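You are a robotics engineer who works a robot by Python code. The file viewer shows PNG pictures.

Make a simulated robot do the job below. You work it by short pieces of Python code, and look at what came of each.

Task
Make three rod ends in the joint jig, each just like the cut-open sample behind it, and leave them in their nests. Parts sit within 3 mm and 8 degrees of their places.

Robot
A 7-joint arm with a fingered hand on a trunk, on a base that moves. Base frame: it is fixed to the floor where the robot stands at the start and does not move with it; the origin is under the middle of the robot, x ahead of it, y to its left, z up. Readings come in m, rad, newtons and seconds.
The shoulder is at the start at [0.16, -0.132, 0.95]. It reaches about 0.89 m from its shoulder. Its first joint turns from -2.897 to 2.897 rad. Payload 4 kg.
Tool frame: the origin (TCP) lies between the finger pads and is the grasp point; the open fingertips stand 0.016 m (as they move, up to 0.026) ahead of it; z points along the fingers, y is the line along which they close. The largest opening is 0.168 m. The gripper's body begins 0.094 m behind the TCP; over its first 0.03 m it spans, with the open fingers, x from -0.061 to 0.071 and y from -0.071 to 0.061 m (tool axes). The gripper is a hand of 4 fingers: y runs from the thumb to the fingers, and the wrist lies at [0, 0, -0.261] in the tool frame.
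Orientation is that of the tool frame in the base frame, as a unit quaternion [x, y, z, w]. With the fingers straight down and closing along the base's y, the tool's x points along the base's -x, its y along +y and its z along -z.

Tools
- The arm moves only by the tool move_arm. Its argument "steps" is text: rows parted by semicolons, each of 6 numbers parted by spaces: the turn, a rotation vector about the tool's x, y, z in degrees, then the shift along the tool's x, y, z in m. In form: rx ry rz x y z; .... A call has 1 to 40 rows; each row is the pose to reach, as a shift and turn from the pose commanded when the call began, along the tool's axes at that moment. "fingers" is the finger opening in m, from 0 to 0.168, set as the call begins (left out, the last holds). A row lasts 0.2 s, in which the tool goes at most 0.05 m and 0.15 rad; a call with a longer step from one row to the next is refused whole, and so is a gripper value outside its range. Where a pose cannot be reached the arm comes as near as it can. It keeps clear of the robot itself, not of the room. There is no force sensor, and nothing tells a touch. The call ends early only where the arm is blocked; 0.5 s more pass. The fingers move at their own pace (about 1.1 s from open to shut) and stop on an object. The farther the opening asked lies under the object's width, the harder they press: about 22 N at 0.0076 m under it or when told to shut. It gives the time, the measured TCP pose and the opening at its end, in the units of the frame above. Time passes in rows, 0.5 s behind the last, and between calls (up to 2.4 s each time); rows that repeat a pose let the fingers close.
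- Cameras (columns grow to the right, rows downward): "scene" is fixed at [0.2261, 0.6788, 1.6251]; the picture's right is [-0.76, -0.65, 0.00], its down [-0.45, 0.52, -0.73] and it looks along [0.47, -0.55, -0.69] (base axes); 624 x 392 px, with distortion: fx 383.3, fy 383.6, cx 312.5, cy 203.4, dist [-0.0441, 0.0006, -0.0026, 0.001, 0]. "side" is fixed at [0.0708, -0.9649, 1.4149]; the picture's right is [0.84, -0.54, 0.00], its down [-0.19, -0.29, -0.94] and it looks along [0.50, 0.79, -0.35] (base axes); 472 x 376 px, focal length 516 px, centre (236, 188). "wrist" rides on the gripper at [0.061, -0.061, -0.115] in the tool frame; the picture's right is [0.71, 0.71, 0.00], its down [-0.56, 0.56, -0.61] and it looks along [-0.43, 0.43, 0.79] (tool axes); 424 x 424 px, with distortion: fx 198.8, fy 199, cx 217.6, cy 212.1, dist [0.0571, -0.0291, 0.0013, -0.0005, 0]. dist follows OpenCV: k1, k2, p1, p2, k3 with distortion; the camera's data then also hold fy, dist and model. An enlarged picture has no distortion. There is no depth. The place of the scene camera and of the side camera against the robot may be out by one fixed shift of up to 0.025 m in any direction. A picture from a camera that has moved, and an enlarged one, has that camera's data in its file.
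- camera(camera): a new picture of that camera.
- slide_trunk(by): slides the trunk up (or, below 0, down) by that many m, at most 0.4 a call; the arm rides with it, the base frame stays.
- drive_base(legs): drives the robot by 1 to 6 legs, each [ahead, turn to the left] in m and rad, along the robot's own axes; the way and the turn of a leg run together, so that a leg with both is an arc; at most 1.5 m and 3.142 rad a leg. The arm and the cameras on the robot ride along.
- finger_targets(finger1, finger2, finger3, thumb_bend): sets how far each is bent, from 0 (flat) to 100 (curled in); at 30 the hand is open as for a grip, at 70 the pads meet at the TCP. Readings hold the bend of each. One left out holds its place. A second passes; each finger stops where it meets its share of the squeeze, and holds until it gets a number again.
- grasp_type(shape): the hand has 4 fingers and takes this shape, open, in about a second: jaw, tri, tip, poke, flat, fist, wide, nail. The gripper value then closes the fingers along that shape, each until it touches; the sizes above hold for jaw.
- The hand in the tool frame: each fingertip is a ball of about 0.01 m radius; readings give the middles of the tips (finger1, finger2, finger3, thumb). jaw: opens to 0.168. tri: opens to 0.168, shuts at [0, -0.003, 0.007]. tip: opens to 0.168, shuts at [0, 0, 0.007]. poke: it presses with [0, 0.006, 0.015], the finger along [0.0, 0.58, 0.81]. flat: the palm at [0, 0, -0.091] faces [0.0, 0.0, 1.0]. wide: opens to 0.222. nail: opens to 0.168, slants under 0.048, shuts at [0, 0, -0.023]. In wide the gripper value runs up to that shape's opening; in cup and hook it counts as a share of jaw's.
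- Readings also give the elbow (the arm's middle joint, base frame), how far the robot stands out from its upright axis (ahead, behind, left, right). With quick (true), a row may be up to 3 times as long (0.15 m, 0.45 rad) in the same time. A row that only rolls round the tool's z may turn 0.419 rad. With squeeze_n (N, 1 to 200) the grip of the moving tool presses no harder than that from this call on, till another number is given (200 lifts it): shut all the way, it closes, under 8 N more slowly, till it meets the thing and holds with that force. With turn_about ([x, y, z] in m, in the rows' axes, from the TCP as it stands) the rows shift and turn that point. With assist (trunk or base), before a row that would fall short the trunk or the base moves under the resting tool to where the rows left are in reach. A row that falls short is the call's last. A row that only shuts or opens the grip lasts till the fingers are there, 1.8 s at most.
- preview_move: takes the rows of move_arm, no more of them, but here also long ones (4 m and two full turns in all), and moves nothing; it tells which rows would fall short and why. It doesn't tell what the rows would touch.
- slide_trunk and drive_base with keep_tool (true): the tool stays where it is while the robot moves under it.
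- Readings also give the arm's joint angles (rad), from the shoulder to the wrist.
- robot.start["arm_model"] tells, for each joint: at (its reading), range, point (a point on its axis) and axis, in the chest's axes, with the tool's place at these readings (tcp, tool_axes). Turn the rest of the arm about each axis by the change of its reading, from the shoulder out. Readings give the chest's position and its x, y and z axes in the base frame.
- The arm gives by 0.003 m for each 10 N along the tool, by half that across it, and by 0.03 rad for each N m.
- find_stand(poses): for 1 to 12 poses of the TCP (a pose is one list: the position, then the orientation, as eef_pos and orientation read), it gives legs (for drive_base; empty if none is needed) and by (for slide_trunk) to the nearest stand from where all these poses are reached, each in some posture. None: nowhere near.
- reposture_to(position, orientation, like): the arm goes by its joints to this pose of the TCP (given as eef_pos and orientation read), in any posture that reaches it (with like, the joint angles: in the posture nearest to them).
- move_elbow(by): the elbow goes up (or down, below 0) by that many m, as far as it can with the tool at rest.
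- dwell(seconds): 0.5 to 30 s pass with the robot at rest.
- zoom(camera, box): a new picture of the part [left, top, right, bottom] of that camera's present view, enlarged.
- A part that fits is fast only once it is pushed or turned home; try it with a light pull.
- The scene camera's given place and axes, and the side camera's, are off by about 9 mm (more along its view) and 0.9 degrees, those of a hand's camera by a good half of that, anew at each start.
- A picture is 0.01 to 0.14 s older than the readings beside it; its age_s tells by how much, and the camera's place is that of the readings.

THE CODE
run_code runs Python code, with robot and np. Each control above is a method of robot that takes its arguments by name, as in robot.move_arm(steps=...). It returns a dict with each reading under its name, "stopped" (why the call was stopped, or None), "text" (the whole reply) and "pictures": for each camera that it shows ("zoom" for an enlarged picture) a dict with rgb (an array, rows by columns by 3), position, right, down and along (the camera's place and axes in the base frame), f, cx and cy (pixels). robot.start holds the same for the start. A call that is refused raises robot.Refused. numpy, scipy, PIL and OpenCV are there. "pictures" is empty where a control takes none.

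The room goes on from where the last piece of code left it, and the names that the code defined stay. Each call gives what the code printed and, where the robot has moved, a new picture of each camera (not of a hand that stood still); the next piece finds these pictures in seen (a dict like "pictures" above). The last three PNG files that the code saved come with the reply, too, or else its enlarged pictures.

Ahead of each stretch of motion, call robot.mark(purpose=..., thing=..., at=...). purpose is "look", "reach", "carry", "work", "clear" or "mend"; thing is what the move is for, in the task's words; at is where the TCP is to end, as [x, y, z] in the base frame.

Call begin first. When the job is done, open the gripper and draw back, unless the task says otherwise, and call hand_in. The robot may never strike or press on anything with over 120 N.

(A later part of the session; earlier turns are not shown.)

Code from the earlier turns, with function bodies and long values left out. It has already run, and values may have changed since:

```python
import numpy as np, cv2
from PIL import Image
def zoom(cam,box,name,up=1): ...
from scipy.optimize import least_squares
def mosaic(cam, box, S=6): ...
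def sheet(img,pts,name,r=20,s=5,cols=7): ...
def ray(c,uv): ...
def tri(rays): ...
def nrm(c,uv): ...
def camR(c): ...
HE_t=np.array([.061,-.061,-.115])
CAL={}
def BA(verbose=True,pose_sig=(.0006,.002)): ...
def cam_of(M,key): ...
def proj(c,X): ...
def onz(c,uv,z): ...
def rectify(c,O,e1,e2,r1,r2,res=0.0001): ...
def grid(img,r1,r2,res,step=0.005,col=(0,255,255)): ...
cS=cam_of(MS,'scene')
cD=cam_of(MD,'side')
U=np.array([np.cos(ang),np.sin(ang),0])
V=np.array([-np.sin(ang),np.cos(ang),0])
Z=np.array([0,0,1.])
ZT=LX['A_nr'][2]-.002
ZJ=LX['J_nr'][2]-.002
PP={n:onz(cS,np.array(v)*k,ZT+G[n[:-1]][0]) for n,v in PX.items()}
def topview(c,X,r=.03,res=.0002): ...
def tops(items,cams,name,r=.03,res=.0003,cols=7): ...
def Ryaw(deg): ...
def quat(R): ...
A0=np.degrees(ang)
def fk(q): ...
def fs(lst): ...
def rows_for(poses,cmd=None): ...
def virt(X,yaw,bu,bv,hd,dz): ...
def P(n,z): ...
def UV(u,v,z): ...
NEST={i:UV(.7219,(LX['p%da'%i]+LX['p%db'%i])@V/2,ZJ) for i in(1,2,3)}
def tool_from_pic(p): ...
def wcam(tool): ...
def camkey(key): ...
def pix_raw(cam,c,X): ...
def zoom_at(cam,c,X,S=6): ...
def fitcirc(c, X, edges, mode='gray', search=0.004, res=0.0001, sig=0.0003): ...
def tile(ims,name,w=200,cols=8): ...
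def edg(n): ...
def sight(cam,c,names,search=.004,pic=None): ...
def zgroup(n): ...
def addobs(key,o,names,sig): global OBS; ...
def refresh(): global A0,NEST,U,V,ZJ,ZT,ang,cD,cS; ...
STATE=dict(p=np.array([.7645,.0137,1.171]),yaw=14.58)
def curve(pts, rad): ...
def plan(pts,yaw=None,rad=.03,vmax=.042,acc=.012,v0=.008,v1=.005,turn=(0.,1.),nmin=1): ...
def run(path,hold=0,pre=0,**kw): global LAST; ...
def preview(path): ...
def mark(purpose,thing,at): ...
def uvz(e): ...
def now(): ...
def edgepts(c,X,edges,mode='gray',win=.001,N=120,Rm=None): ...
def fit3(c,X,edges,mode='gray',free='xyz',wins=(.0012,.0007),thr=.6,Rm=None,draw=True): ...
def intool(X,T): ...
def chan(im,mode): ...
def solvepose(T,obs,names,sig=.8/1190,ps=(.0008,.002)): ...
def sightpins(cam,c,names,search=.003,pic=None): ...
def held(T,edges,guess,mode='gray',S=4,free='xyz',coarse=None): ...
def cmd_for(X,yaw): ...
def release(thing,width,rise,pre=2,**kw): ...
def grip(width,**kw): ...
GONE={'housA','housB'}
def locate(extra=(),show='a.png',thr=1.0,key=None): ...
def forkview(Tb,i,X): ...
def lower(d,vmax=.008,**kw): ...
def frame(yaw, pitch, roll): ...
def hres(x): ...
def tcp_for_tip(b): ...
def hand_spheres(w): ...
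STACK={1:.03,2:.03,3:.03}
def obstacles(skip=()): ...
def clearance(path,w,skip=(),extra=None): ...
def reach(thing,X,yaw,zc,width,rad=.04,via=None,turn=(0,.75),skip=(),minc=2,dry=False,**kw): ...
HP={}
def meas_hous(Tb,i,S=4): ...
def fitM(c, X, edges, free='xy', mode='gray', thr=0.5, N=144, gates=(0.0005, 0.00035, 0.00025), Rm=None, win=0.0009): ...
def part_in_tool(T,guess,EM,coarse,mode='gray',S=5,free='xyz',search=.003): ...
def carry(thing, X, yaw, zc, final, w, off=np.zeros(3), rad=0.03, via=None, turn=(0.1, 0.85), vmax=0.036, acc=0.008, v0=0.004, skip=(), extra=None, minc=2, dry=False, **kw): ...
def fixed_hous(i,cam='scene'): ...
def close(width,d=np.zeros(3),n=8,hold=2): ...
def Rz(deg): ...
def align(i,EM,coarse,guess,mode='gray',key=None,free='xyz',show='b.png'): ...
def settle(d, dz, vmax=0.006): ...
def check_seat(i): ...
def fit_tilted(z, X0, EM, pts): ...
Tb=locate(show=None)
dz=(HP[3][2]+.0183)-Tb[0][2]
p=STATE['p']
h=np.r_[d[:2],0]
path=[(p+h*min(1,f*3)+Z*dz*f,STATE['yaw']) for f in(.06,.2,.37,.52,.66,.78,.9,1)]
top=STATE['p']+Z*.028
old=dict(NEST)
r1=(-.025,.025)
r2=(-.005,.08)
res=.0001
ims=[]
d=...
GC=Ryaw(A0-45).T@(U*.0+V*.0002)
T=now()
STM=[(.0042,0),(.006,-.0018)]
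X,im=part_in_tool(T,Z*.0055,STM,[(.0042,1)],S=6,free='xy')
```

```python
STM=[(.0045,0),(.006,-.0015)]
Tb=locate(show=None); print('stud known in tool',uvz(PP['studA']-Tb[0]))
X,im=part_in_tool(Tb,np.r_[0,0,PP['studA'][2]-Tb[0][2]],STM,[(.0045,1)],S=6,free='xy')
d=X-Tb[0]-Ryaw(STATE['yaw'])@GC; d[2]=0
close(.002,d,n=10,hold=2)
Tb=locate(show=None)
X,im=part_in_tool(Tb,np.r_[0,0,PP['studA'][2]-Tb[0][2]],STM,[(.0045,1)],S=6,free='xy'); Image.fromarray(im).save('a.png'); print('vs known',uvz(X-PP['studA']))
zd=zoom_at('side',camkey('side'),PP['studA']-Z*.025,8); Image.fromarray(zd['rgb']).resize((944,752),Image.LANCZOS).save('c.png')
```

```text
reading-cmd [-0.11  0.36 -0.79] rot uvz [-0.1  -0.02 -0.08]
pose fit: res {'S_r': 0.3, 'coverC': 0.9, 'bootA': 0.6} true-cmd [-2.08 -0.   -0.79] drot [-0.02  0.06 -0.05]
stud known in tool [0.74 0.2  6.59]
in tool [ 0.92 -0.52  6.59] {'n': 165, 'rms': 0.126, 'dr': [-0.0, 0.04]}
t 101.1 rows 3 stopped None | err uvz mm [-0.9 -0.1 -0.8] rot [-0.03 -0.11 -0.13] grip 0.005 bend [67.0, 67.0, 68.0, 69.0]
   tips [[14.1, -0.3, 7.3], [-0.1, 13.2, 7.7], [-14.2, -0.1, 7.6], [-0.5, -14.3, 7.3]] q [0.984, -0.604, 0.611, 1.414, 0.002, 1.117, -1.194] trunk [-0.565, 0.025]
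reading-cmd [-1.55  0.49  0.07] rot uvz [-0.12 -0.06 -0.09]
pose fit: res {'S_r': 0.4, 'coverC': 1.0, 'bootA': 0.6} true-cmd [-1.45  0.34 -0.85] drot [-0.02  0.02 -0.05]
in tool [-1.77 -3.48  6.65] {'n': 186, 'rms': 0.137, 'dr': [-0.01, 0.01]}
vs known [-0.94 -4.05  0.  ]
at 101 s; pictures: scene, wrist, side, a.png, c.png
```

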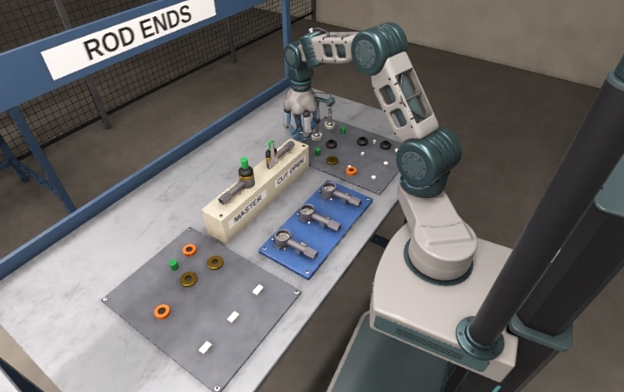

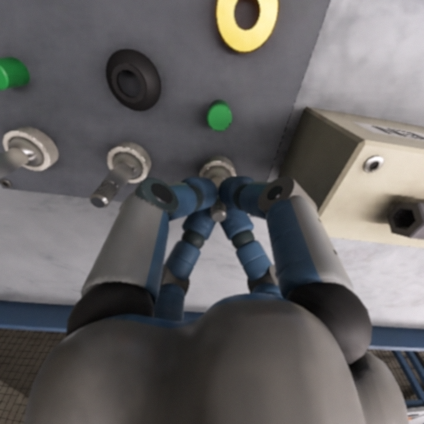

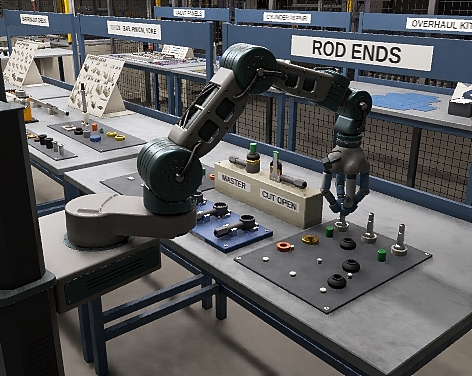

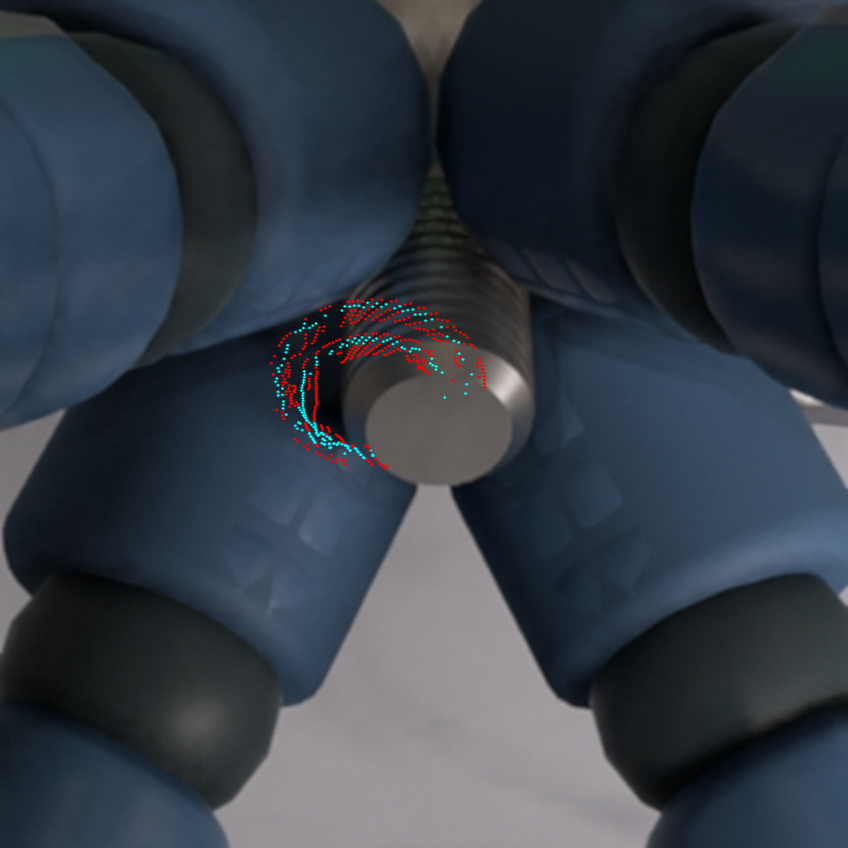

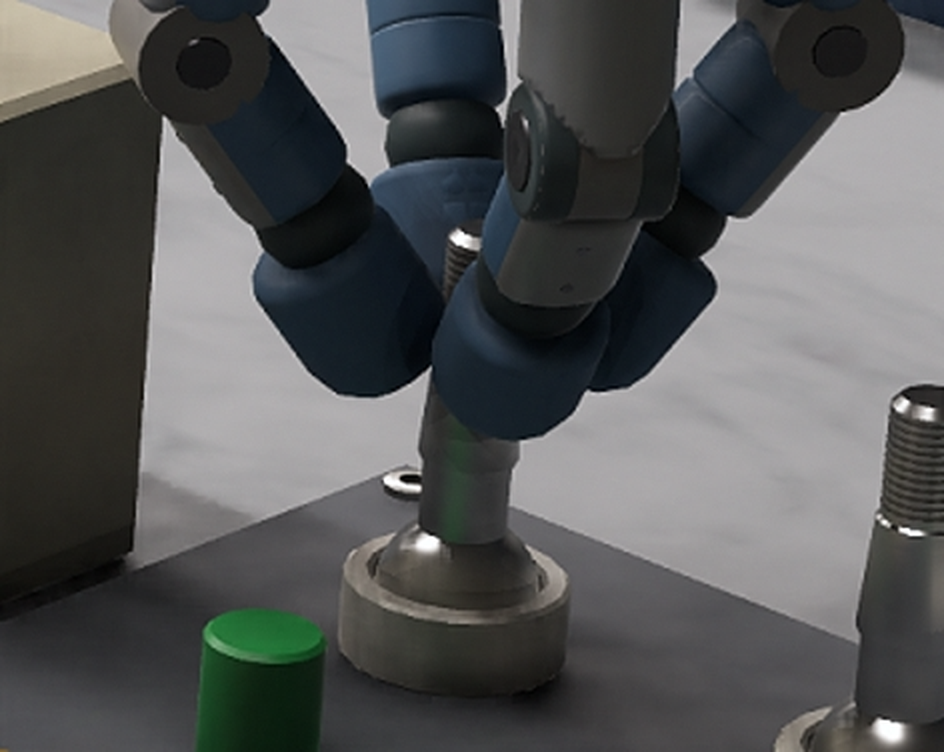

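```python
def studtop(T,guess,show=None,search=.0025):
    z=zoom_at('wrist',wcam(T),T[0]+guess,6)
    c=[fitcirc(z,T[0]+guess,[(.0045,sg)],'gray',search=search) for sg in(1,-1)]
    sols=[]
    for X0 in [T[0]+guess]+[a[0] for a in c]:
        try: sols.append(fitM(z,X0,[(.0045,0)],'xy',gates=(.0008,.0005,.0003,.0002),N=90))
        except Exception as ex: pass
    X,inf,im=max(sols,key=lambda s:s[1]['n']*(.2-min(s[1]['rms'],.19))); print('stud top in tool',intool(X,T),inf)
    if show: Image.fromarray(im).save(show)
    return X,im
X,im=studtop(Tb,np.r_[0,0,PP['studA'][2]-Tb[0][2]]); g=X-Tb[0]
mark('carry','ball stud',NEST[1]+Z*.0735)
run(plan([STATE['p']+Z*.012],vmax=.006,acc=.003,v0=.003,v1=.005))
T=now(); X,im=studtop(T,g,'a.png')
zd=zoom_at('side',camkey('side'),PP['studA']-Z*.025,8); Image.fromarray(zd['rgb']).resize((944,752),Image.LANCZOS).save('c.png')
```

```text
stud top in tool [0.32 0.83 6.65] {'n': 68, 'rms': 0.069, 'dr': [0.03]}
t 102.1 rows 3 stopped None | err uvz mm [-2.1  0.6 -0.4] rot [ 0.    0.   -0.13] grip 0.0072 bend [68.0, 69.0, 69.0, 68.0]
   tips [[13.2, -0.7, 6.8], [-0.5, 12.8, 5.6], [-12.1, 0.5, 7.2], [0.3, -13.2, 5.7]] q [0.979, -0.597, 0.593, 1.398, 0.002, 1.15, -1.197] trunk [-0.565, 0.025]
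reading-cmd [-1.81  0.69 -1.24] rot uvz [ 0.04 -0.1  -0.07]
stud top in tool [0.28 0.85 6.65] {'n': 61, 'rms': 0.077, 'dr': [0.05]}
at 102 s; pictures: scene, wrist, side, a.png, c.png
```

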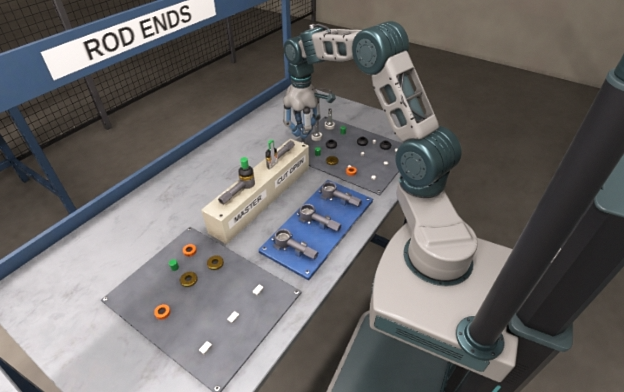

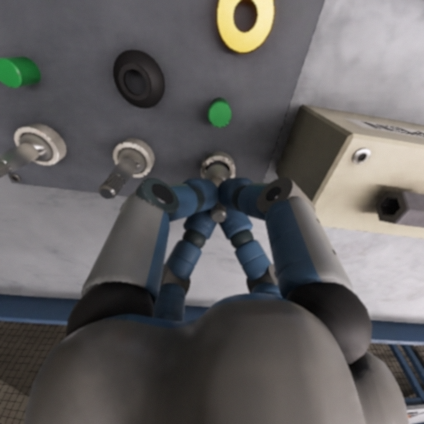

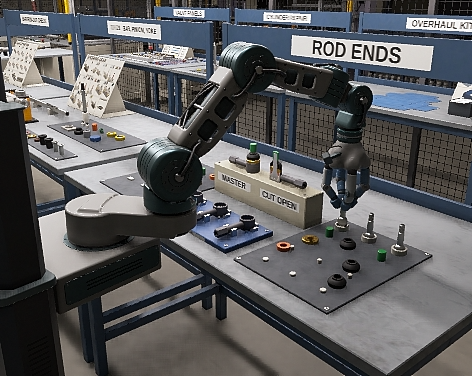

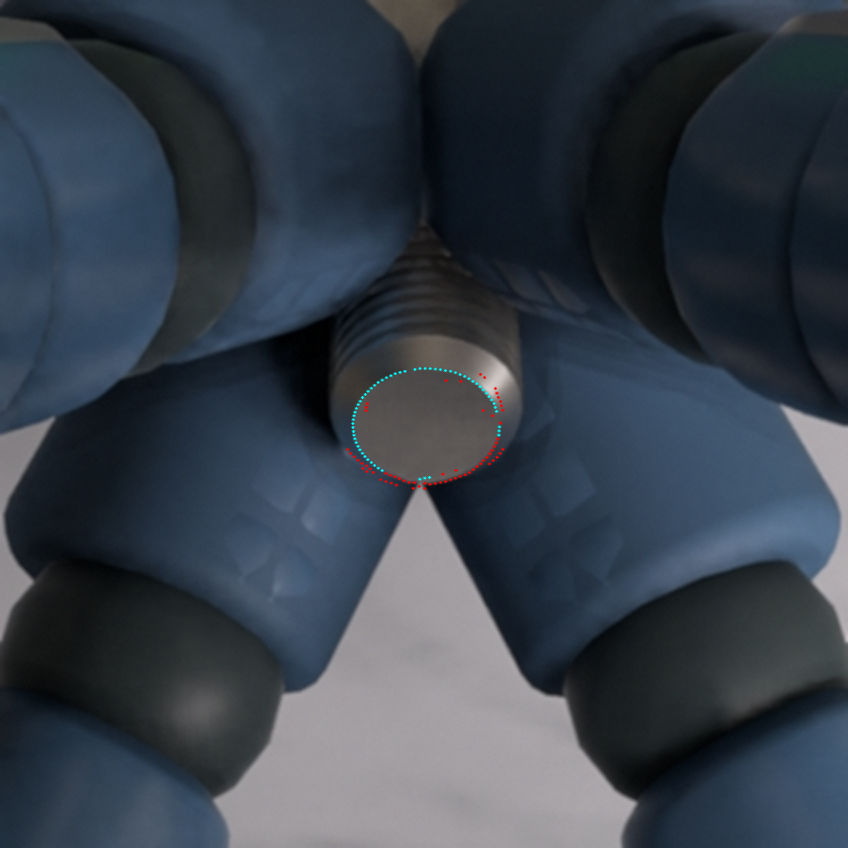

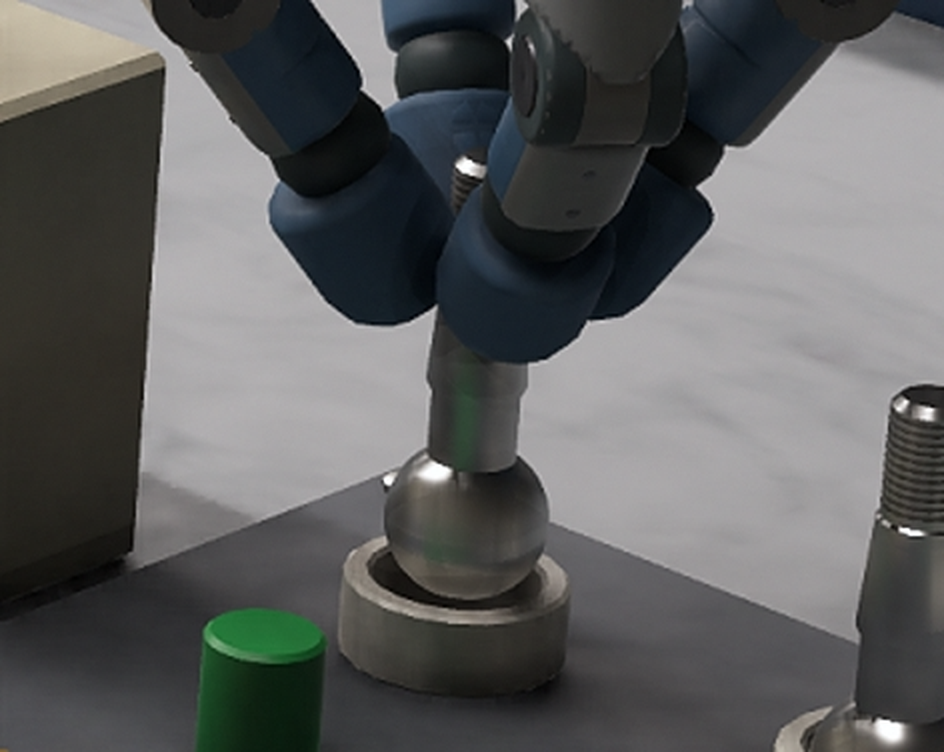

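```python
GONE.add('studA')
STUDX=np.array([[0,0,.056,.013],[0,0,.035,.008],[0,0,.02,.008]])
off=Rz(A0-45-STATE['yaw'])@g
carry('ball stud',np.r_[HP[1][:2],ZJ+.035+.073-off[2]],A0-45,ZJ+.122,NEST[1]+Z*.0735,.008,off*.6,rad=[.02,.06,.02],via=[UV(.745,-.232,ZJ+.122)],extra=STUDX,vmax=.034,acc=.007,turn=(.1,.5))
def ballpos(c,B,arc=(0,360),R=.013):
    d=B-c['position']; L=np.linalg.norm(d); nz=-d/L; ex=np.cross(Z,nz); ex/=np.linalg.norm(ex); Rm=np.array([ex,np.cross(nz,ex),nz]).T
    # angle 90 = toward the top of the ball as seen
    Rr=R/np.sqrt(1-R*R/L/L); E=edgepts(c,B,[(Rr,1,0,arc),(Rr,-1,0,arc)],win=.002,N=60,Rm=Rm)
    E=np.array([max(E[np.linalg.norm(E[:,1:3]-e[1:3],axis=1)<1e-6],key=lambda a:a[3]) for e in E]); E=E[E[:,3]>.5]
    D=np.array([ray(c,e[1:3])[1] for e in E])
    def res(x):
        C=B+np.r_[x,0]*1e-3; return (np.linalg.norm(np.cross(C-c['position'],D),axis=1)-R)*1e3
    best=min((least_squares(res,x0,loss='cauchy',f_scale=.1) for x0 in([0,0],[1,0],[-1,0],[0,1],[0,-1])),key=lambda s:s.cost)
    r=res(best.x); im=cv2.resize(c['rgb'],None,fx=2,fy=2,interpolation=cv2.INTER_CUBIC)
    for e,o in zip(E,np.abs(r)<.25): cv2.circle(im,(int((e[1]*2+.5)*16),int((e[2]*2+.5)*16)),14,(0,255,255) if o else (255,0,0),-1,cv2.LINE_AA,4)
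    return B+np.r_[best.x,0]*1e-3,int((np.abs(r)<.25).sum()),im
def stud_align(i,key=None):
    Tb=locate(key=key); X,im=studtop(Tb,off); B=X-Z*.063
    z=zoom_at('wrist',wcam(Tb),B,6); Bw,n,im2=ballpos(z,B,(200,340)); print('top vs housing',uvz(X-HP[i]),'ball (wrist)',uvz(Bw-HP[i]),n)
    Image.fromarray(np.hstack([im,im2])).save('b.png')
    ims=[]
    for cam in('scene','side'):
        z=zoom_at(cam,camkey(cam),B,12); im=z['rgb'].copy(); 
        for C,col in((B,(0,255,255)),):
            p=proj(z,C); rr=.013*z['f']/((C-z['position'])@z['along'])
            for a in np.radians(np.arange(0,360,15)): cv2.circle(im,(int((p[0]+rr*np.cos(a))*16),int((p[1]+rr*np.sin(a))*16)),14,col,-1,cv2.LINE_AA,4)
        ims.append(im[:376])
    Image.fromarray(np.hstack(ims)).resize((1644,564),Image.LANCZOS).save('c.png')
    return Tb,X,Bw
Tb,X,Bw=stud_align(1,'s17')
```

```text
clearance [('studA_holder', -1.8), ('nest1', 2.0), ('shank1', 17.9)] 21 every row is in reach
Traceback (most recent call last):
  File "code70", line 5, in <module>
    carry('ball stud',np.r_[HP[1][:2],ZJ+.035+.073-off[2]],A0-45,ZJ+.122,NEST[1]+Z*.0735,.008,off*.6,rad=[.02,.06,.02],via=[UV(.745,-.232,ZJ+.122)],extra=STUDX,vmax=.034,acc=.007,turn=(.1,.5))
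    ~~~~~^^^^^^^^^^^^^^^^^^^^^^^^^^^^^^^^^^^^^^^^^^^^^^^^^^^^^^^^^^^^^^^^^^^^^^^^^^^^^^^^^^^^^^^^^^^^^^^^^^^^^^^^^^^^^^^^^^^^^^^^^^^^^^^^^^^^^^^^^^^^^^^^^^^^^^^^^^^^^^^^^^^^^^^^^^^^^^^^^^^^^^^
  File "code47", line 10, in carry
    assert pv.startswith('every row') and cl[0][1]>minc
           ^^^^^^^^^^^^^^^^^^^^^^^^^^^^^^^^^^^^^^^^^^^^
AssertionError
at 102 s; pictures: scene, wrist, side
```

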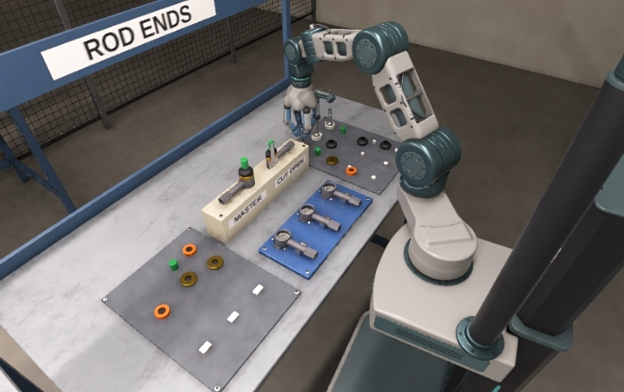

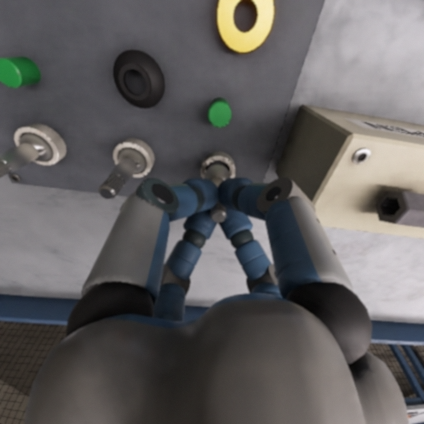

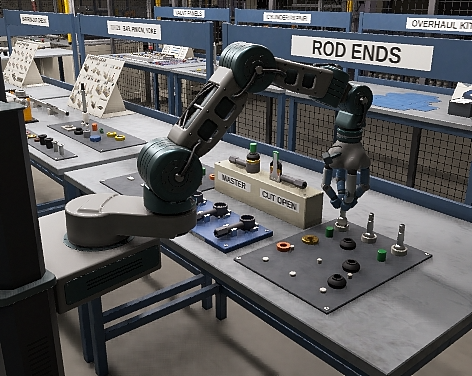

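```python
_obst=obstacles
def obstacles(skip=()):
    C,B=_obst(skip); return [c for c in C if c[0] not in skip],[b for b in B if b[0] not in skip]
def ballpos(c,B,arc=(0,360),R=.013):
    d=B-c['position']; L=np.linalg.norm(d); nz=-d/L; ex=np.cross(Z,nz); ex/=np.linalg.norm(ex); Rm=np.array([ex,np.cross(nz,ex),nz]).T
    Rr=R/np.sqrt(1-R*R/L/L); E=edgepts(c,B,[(Rr,1,0,arc),(Rr,-1,0,arc)],win=.002,N=60,Rm=Rm); E=E[E[:,3]>.5]
    D=np.array([ray(c,e[1:3])[1] for e in E])
    def res(x):
        C=B+np.r_[x,0]*1e-3; return (np.linalg.norm(np.cross(C-c['position'],D),axis=1)-R)*1e3
    best=min((least_squares(res,x0,loss='cauchy',f_scale=.1) for x0 in([0,0],[1,0],[-1,0],[0,1],[0,-1])),key=lambda s:s.cost)
    r=res(best.x); im=cv2.resize(c['rgb'],None,fx=2,fy=2,interpolation=cv2.INTER_CUBIC)
    for e,o in zip(E,np.abs(r)<.25): cv2.circle(im,(int((e[1]*2+.5)*16),int((e[2]*2+.5)*16)),14,(0,255,255) if o else (255,0,0),-1,cv2.LINE_AA,4)
    return B+np.r_[best.x,0]*1e-3,int((np.abs(r)<.25).sum()),im
def stud_align(i,key=None):
    Tb=locate(key=key,show=None); X,im=studtop(Tb,off); B=X-Z*.063
    z=zoom_at('wrist',wcam(Tb),B,6); Bw,n,im2=ballpos(z,B,(200,340)); print('top vs housing',uvz(X-HP[i]),'ball (wrist)',uvz(Bw-HP[i]),n)
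    Image.fromarray(np.hstack([im,im2])).save('b.png')
    ims=[]
    for cam in('scene','side'):
        z=zoom_at(cam,camkey(cam),B,12); im=z['rgb'].copy()
        p=proj(z,B); rr=.013*z['f']/((B-z['position'])@z['along'])
        for a in np.radians(np.arange(0,360,15)): cv2.circle(im,(int((p[0]+rr*np.cos(a))*16),int((p[1]+rr*np.sin(a))*16)),14,(0,255,255),-1,cv2.LINE_AA,4)
        ims.append(im[:376])
    Image.fromarray(np.hstack(ims)).resize((1644,564),Image.LANCZOS).save('c.png')
    return Tb,X,Bw
carry('ball stud',np.r_[HP[1][:2],ZJ+.035+.073-off[2]],A0-45,ZJ+.122,NEST[1]+Z*.0735,.008,off*.6,rad=[.02,.06,.02],via=[UV(.745,-.232,ZJ+.122)],extra=STUDX,vmax=.034,acc=.007,turn=(.1,.5),skip=['studA_holder','nest1'])
Tb,X,Bw=stud_align(1,'s17')
```

```text
clearance [('shank1', 17.9), ('nest2', 23.0), ('nest3', 23.0)] 21 every row is in reach
t 106.8 rows 21 stopped None | err uvz mm [0.1 1.8 1.6] rot [-0.07  0.15  0.38] grip 0.0074 bend [68.0, 69.0, 69.0, 68.0]
   tips [[13.2, -0.7, 6.8], [-0.5, 12.8, 5.6], [-12.1, 0.5, 7.2], [-0.2, -11.8, 6.5]] q [0.572, -1.218, -0.061, 2.176, -0.002, 1.025, -0.016] trunk [-0.565, 0.025]
reading-cmd [0.67 1.51 0.35] rot uvz [ 0.05 -0.06  0.19]
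pose fit: res {'A_fl': 0.5, 'A_nr': 0.4, 'J_fl': 1.9, 'J_nl': 0.2, 'coverB': 0.4, 'p1a': 0.4, 'p1b': 1.0, 'p2a': 0.3, 'p3a': 0.2} true-cmd [-0.63  0.54  1.41] drot [-0.03  0.04  0.05]
stud top in tool [0.85 0.8  6.65] {'n': 53, 'rms': 0.08, 'dr': [0.03]}
top vs housing [ 1.26  0.88 79.11] ball (wrist) [ 1.45  0.65 16.11] 48
at 107 s; pictures: scene, wrist, side, b.png, c.png
```

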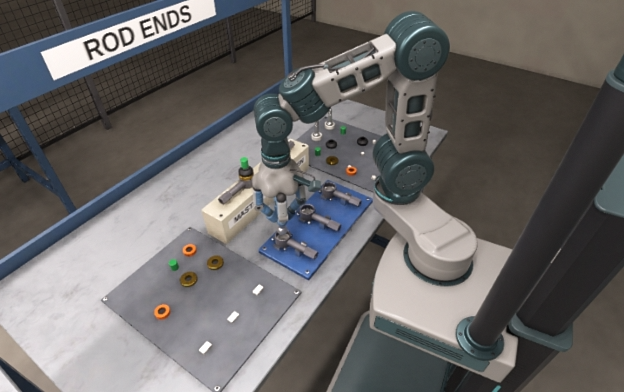

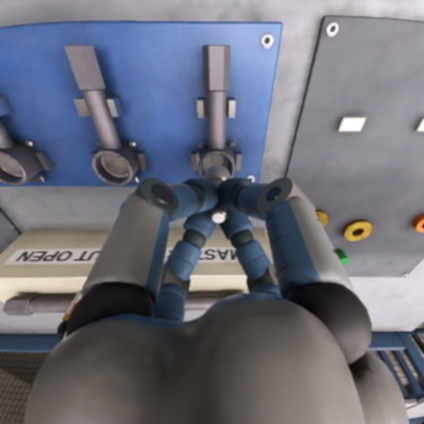

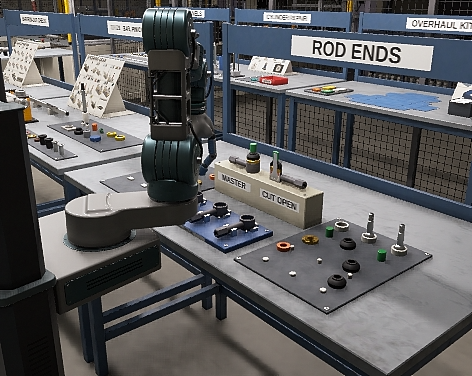

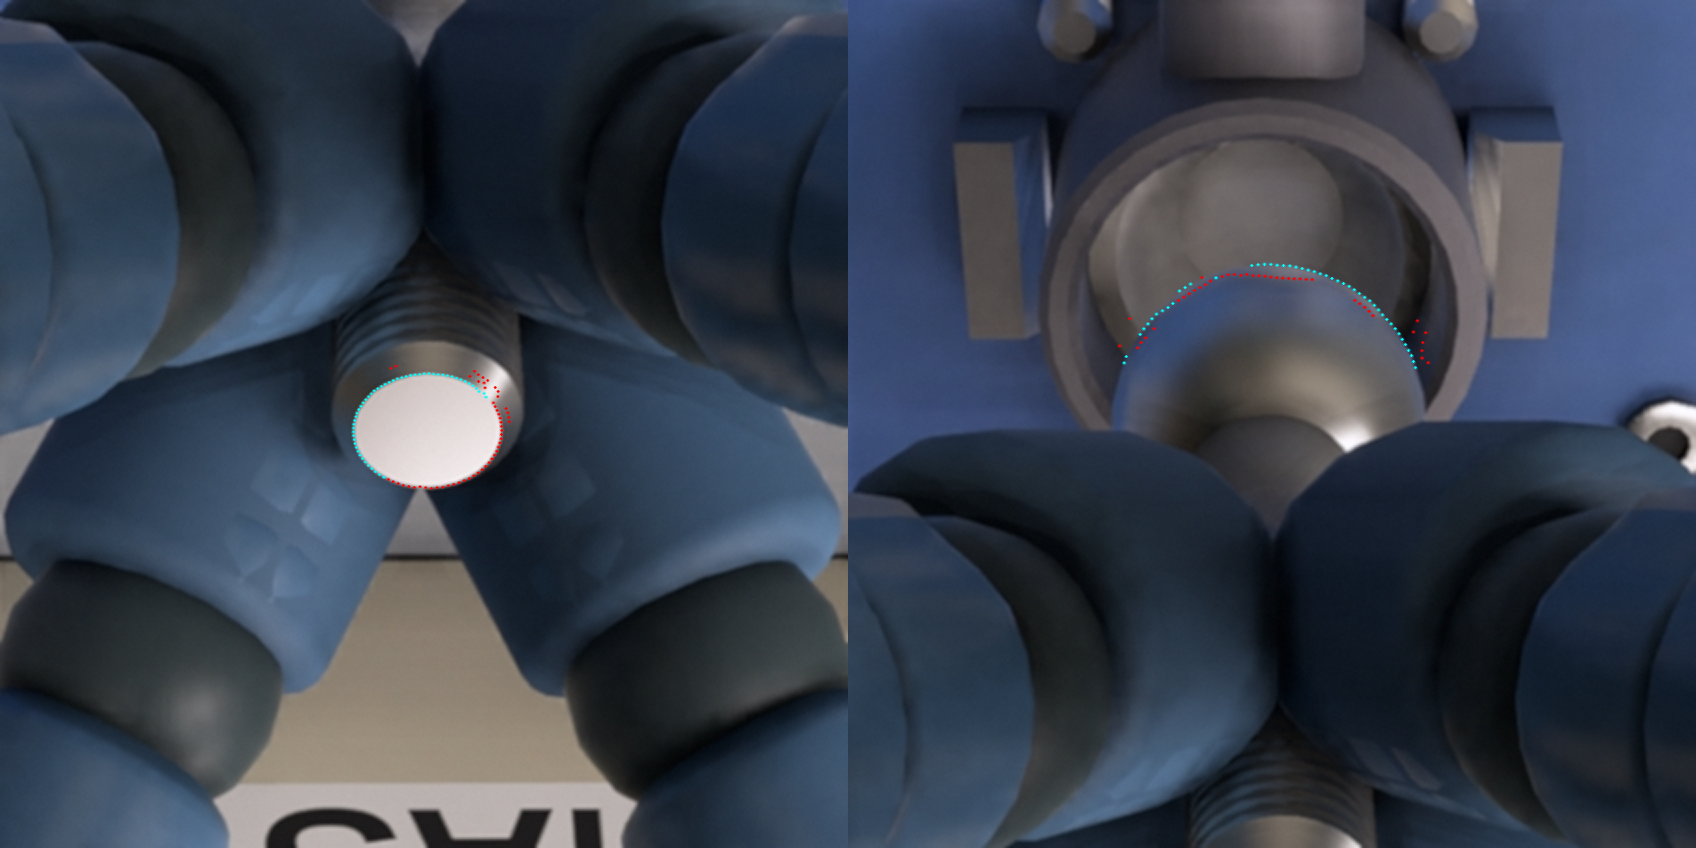

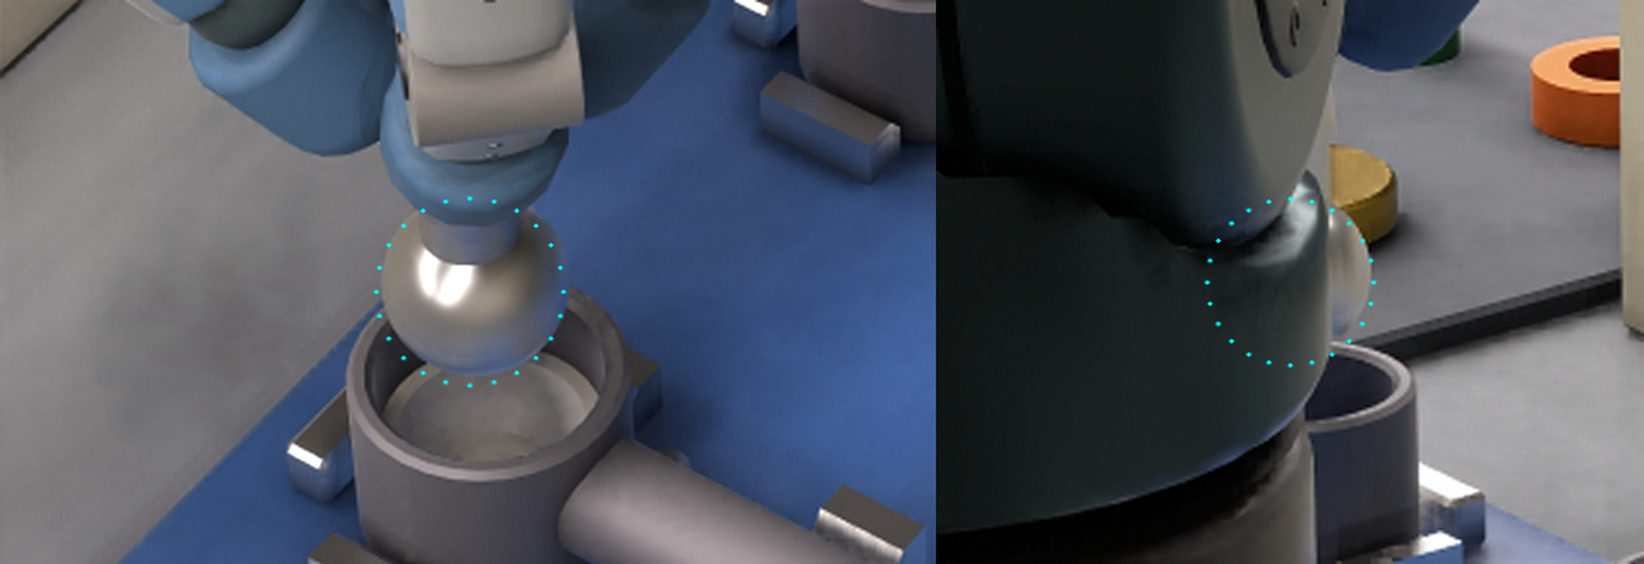

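```python
settle(-U*.0011-V*.0006,-.0299,vmax=.007)
off=off+Z*.0006
Tb,X,Bw=stud_align(1)
```

```text
t 108.2 rows 6 stopped None | err uvz mm [-1.6  1.3  1.4] rot [-0.07  0.15  0.38] grip 0.0075 bend [68.0, 69.0, 69.0, 68.0]
   tips [[13.2, -0.7, 6.8], [-0.5, 12.8, 5.6], [-12.4, 0.4, 6.1], [-0.2, -11.8, 6.5]] q [0.572, -1.22, -0.01, 2.239, -0.002, 0.913, -0.014] trunk [-0.565, 0.025]
reading-cmd [ 0.23 -0.12  2.2 ] rot uvz [ 0.03 -0.09  0.27]
pose fit: res {'A_fl': 0.4, 'A_nr': 0.3, 'J_nl': 0.5, 'coverB': 0.3, 'p1a': 0.4, 'p1b': 1.2, 'p2a': 0.6} true-cmd [-0.79  0.62  1.3 ] drot [-0.02  0.05 -0.03]
stud top in tool [0.4  0.8  7.25] {'n': 53, 'rms': 0.083, 'dr': [0.04]}
top vs housing [-0.46  0.36 49.7 ] ball (wrist) [ -0.19   0.02 -13.3 ] 24
at 108 s; pictures: scene, wrist, side, b.png, c.png
```

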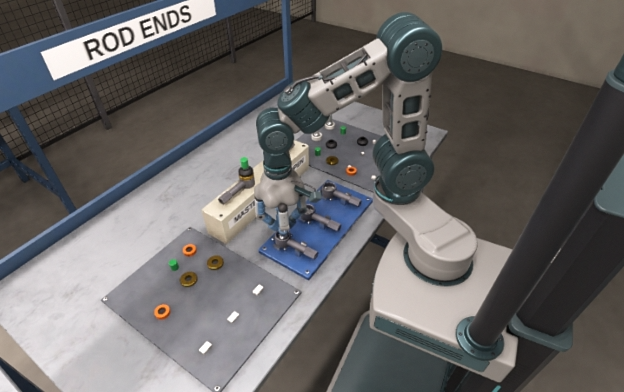

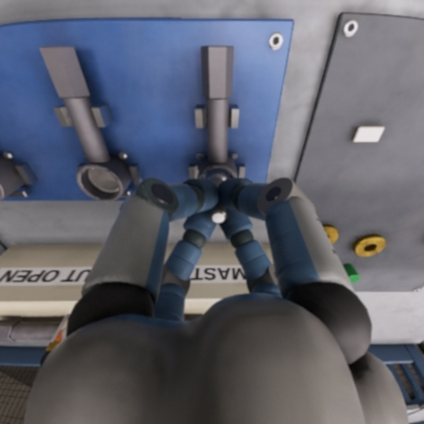

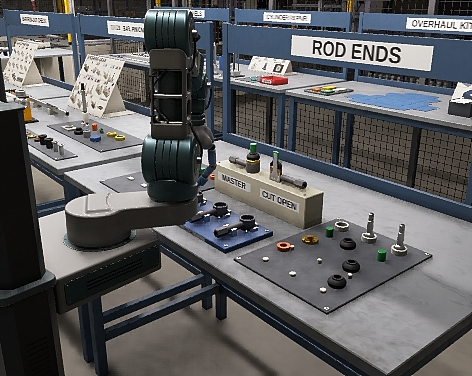

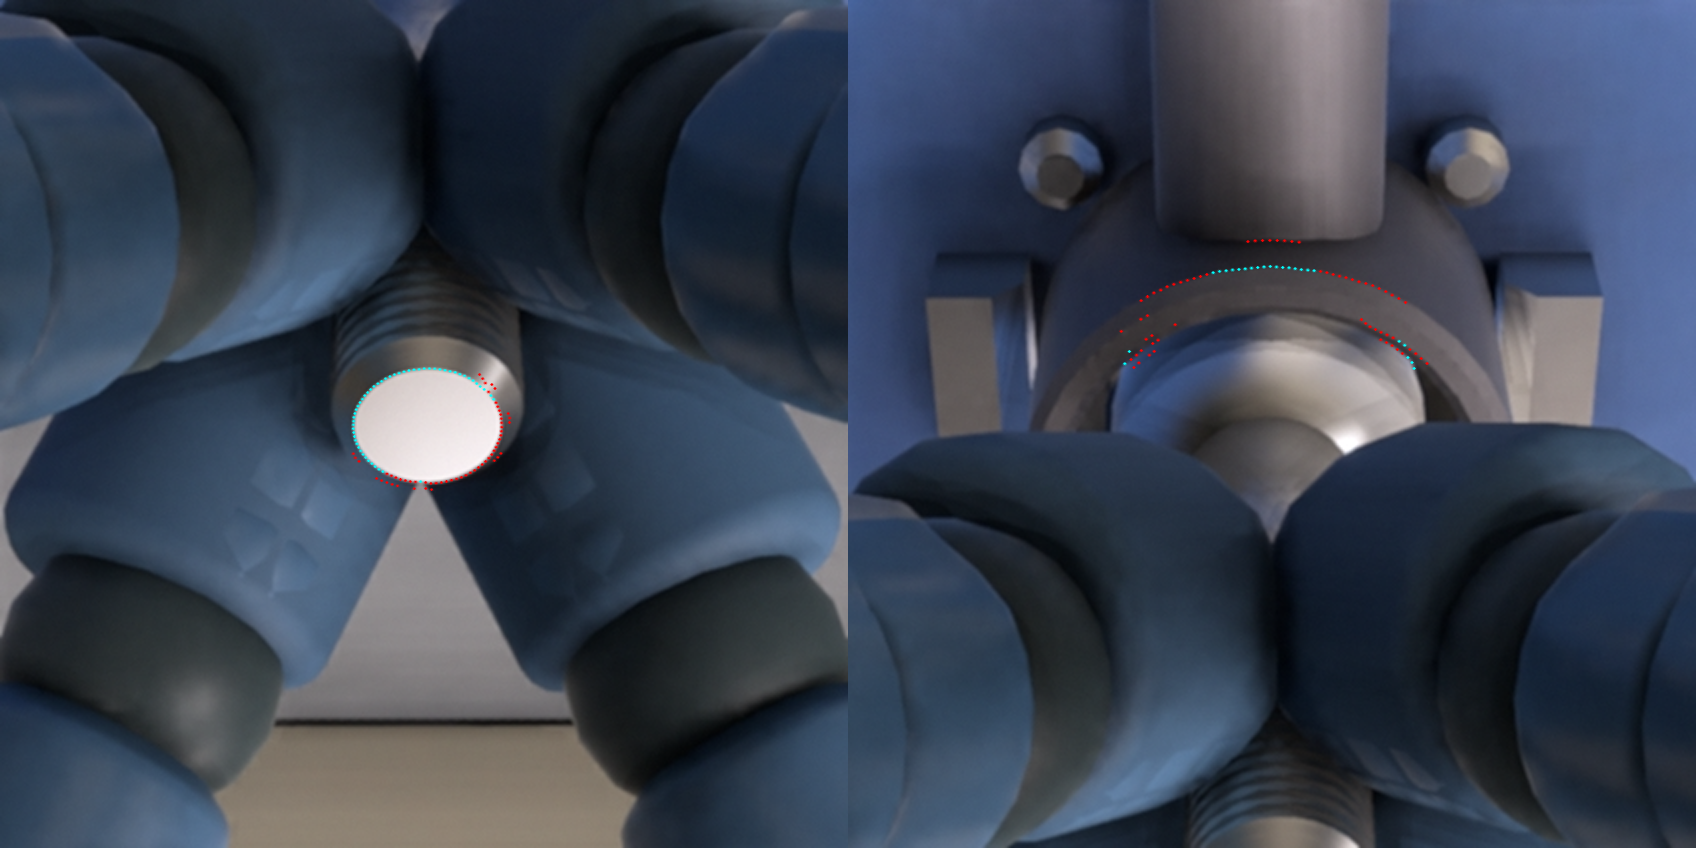

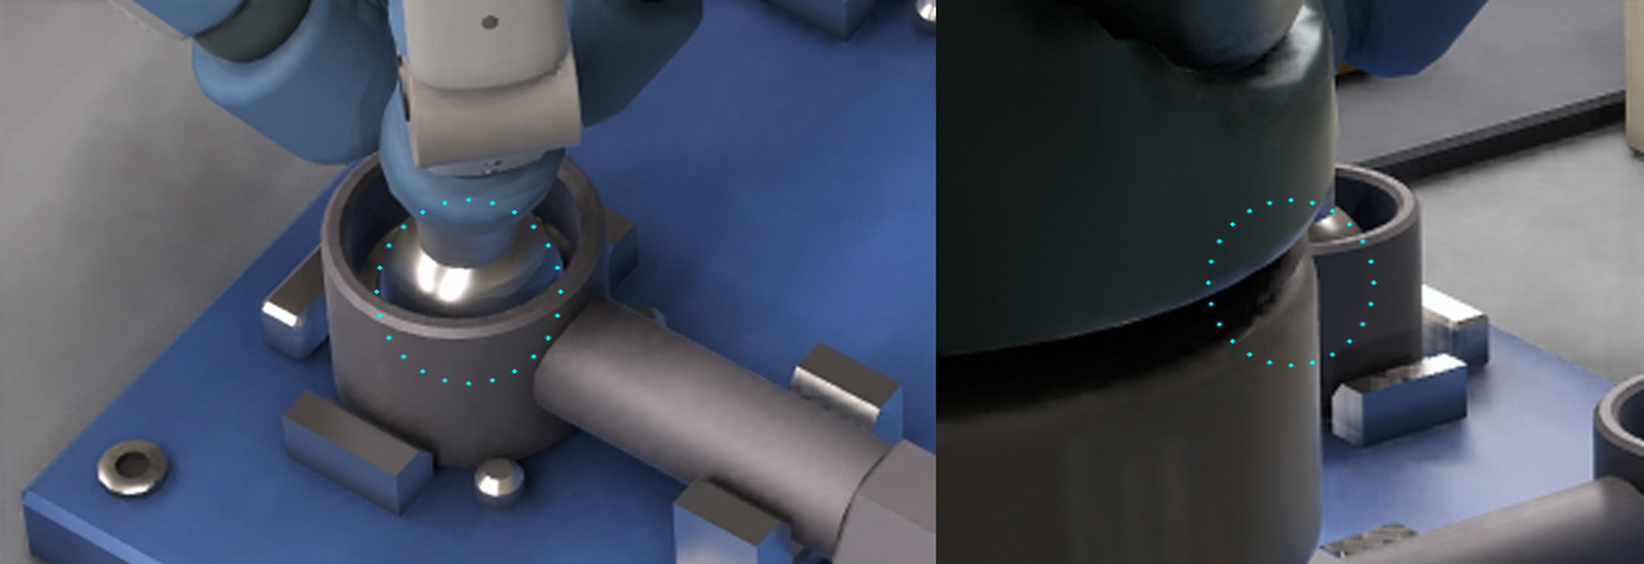

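```python
def stud_check(i):
    rays=[];ims=[]
    for cam in('scene','side'):
        z=zoom_at(cam,camkey(cam),HP[i]+Z*.035,8); Y,sc,im=fitcirc(z,HP[i]+Z*.05,[(.0043,1)],'gray',.003); rays.append(ray(z,proj(z,Y))); ims.append(z['rgb'][:376])
    X,e=tri(rays); print('stud',i,'top vs rim',uvz(X-HP[i]),np.round(e,5)); Image.fromarray(np.hstack(ims)).resize((1644,564),Image.LANCZOS).save('c.png'); return X
release('ball stud',.030,.042); STACK[1]=.080
Tb=locate(show=None); X,im=studtop(Tb,HP[1]+Z*.05-Tb[0],'a.png'); print('top vs housing',uvz(X-HP[1]))
assert np.linalg.norm((X-HP[1])[:2])<.002
reach('ball stud',P('studB',ZT+.0680)+U*.0006,A0-40,ZT+.125,.030,rad=[.07,.03],via=[UV(.745,-.22,ZT+.124)],skip=['studB'],turn=(.1,.7))
Tb=locate(show=None); X,im=studtop(Tb,PP['studB']-Tb[0],'b.png'); print('known in tool',uvz(PP['studB']-Tb[0]))
stud_check(1);
```

```text
t 110.4 rows 5 stopped None | err uvz mm [-1.3  1.1  2.1] rot [ 0.07 -0.15  0.27] grip 0.0303 bend [63.0, 63.0, 63.0, 62.0]
   tips [[23.8, 0.0, 6.4], [-0.3, 23.7, 7.3], [-24.2, -0.3, 7.1], [0.1, -25.9, 5.7]] q [0.564, -1.21, -0.091, 2.168, -0.002, 1.061, -0.016] trunk [-0.565, 0.025]
reading-cmd [-1.35  0.11  0.61] rot uvz [ 0.09 -0.17  0.4 ]
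pose fit: res {'A_fl': 0.4, 'A_nr': 0.1, 'J_nl': 0.5, 'coverB': 0.3, 'p1a': 0.5, 'p1b': 1.1, 'p2a': 0.7, 'p3a': 0.6} true-cmd [-0.93  0.82 -0.57] drot [ 0.07 -0.   -0.14]
stud top in tool [  0.53   0.11 -32.57] {'n': 42, 'rms': 0.087, 'dr': [0.02]}
top vs housing [-0.47 -0.12 50.  ]
clearance [('nest1top', 17.2), ('studB_holder', 39.1), ('studC', 39.4)] 17 every row is in reach
t 114.4 rows 17 stopped None | err uvz mm [-0.7  1.5  1.4] rot [-0.03 -0.11 -0.05] grip 0.0303 bend [63.0, 63.0, 63.0, 62.0]
   tips [[23.8, 0.0, 6.4], [-0.3, 23.7, 7.3], [-24.2, -0.3, 7.1], [0.1, -25.9, 5.7]] q [1.028, -0.492, 0.738, 1.189, -0.002, 1.215, -1.278] trunk [-0.565, 0.025]
reading-cmd [-0.28  0.65  0.43] rot uvz [ 0.05 -0.21 -0.01]
pose fit: res {'coverC': 0.1, 'bootA': 0.2} true-cmd [-0.1   1.47  0.8 ] drot [-0.   -0.01 -0.  ]
stud top in tool [-1.68 -1.39  4.5 ] {'n': 76, 'rms': 0.068, 'dr': [0.05]}
known in tool [-1.81 -1.27  4.5 ]
stud 1 top vs rim [-1.3   0.75 50.47] [0.0003 0.0003]
at 114 s; pictures: scene, wrist, side, a.png, b.png, c.png
```

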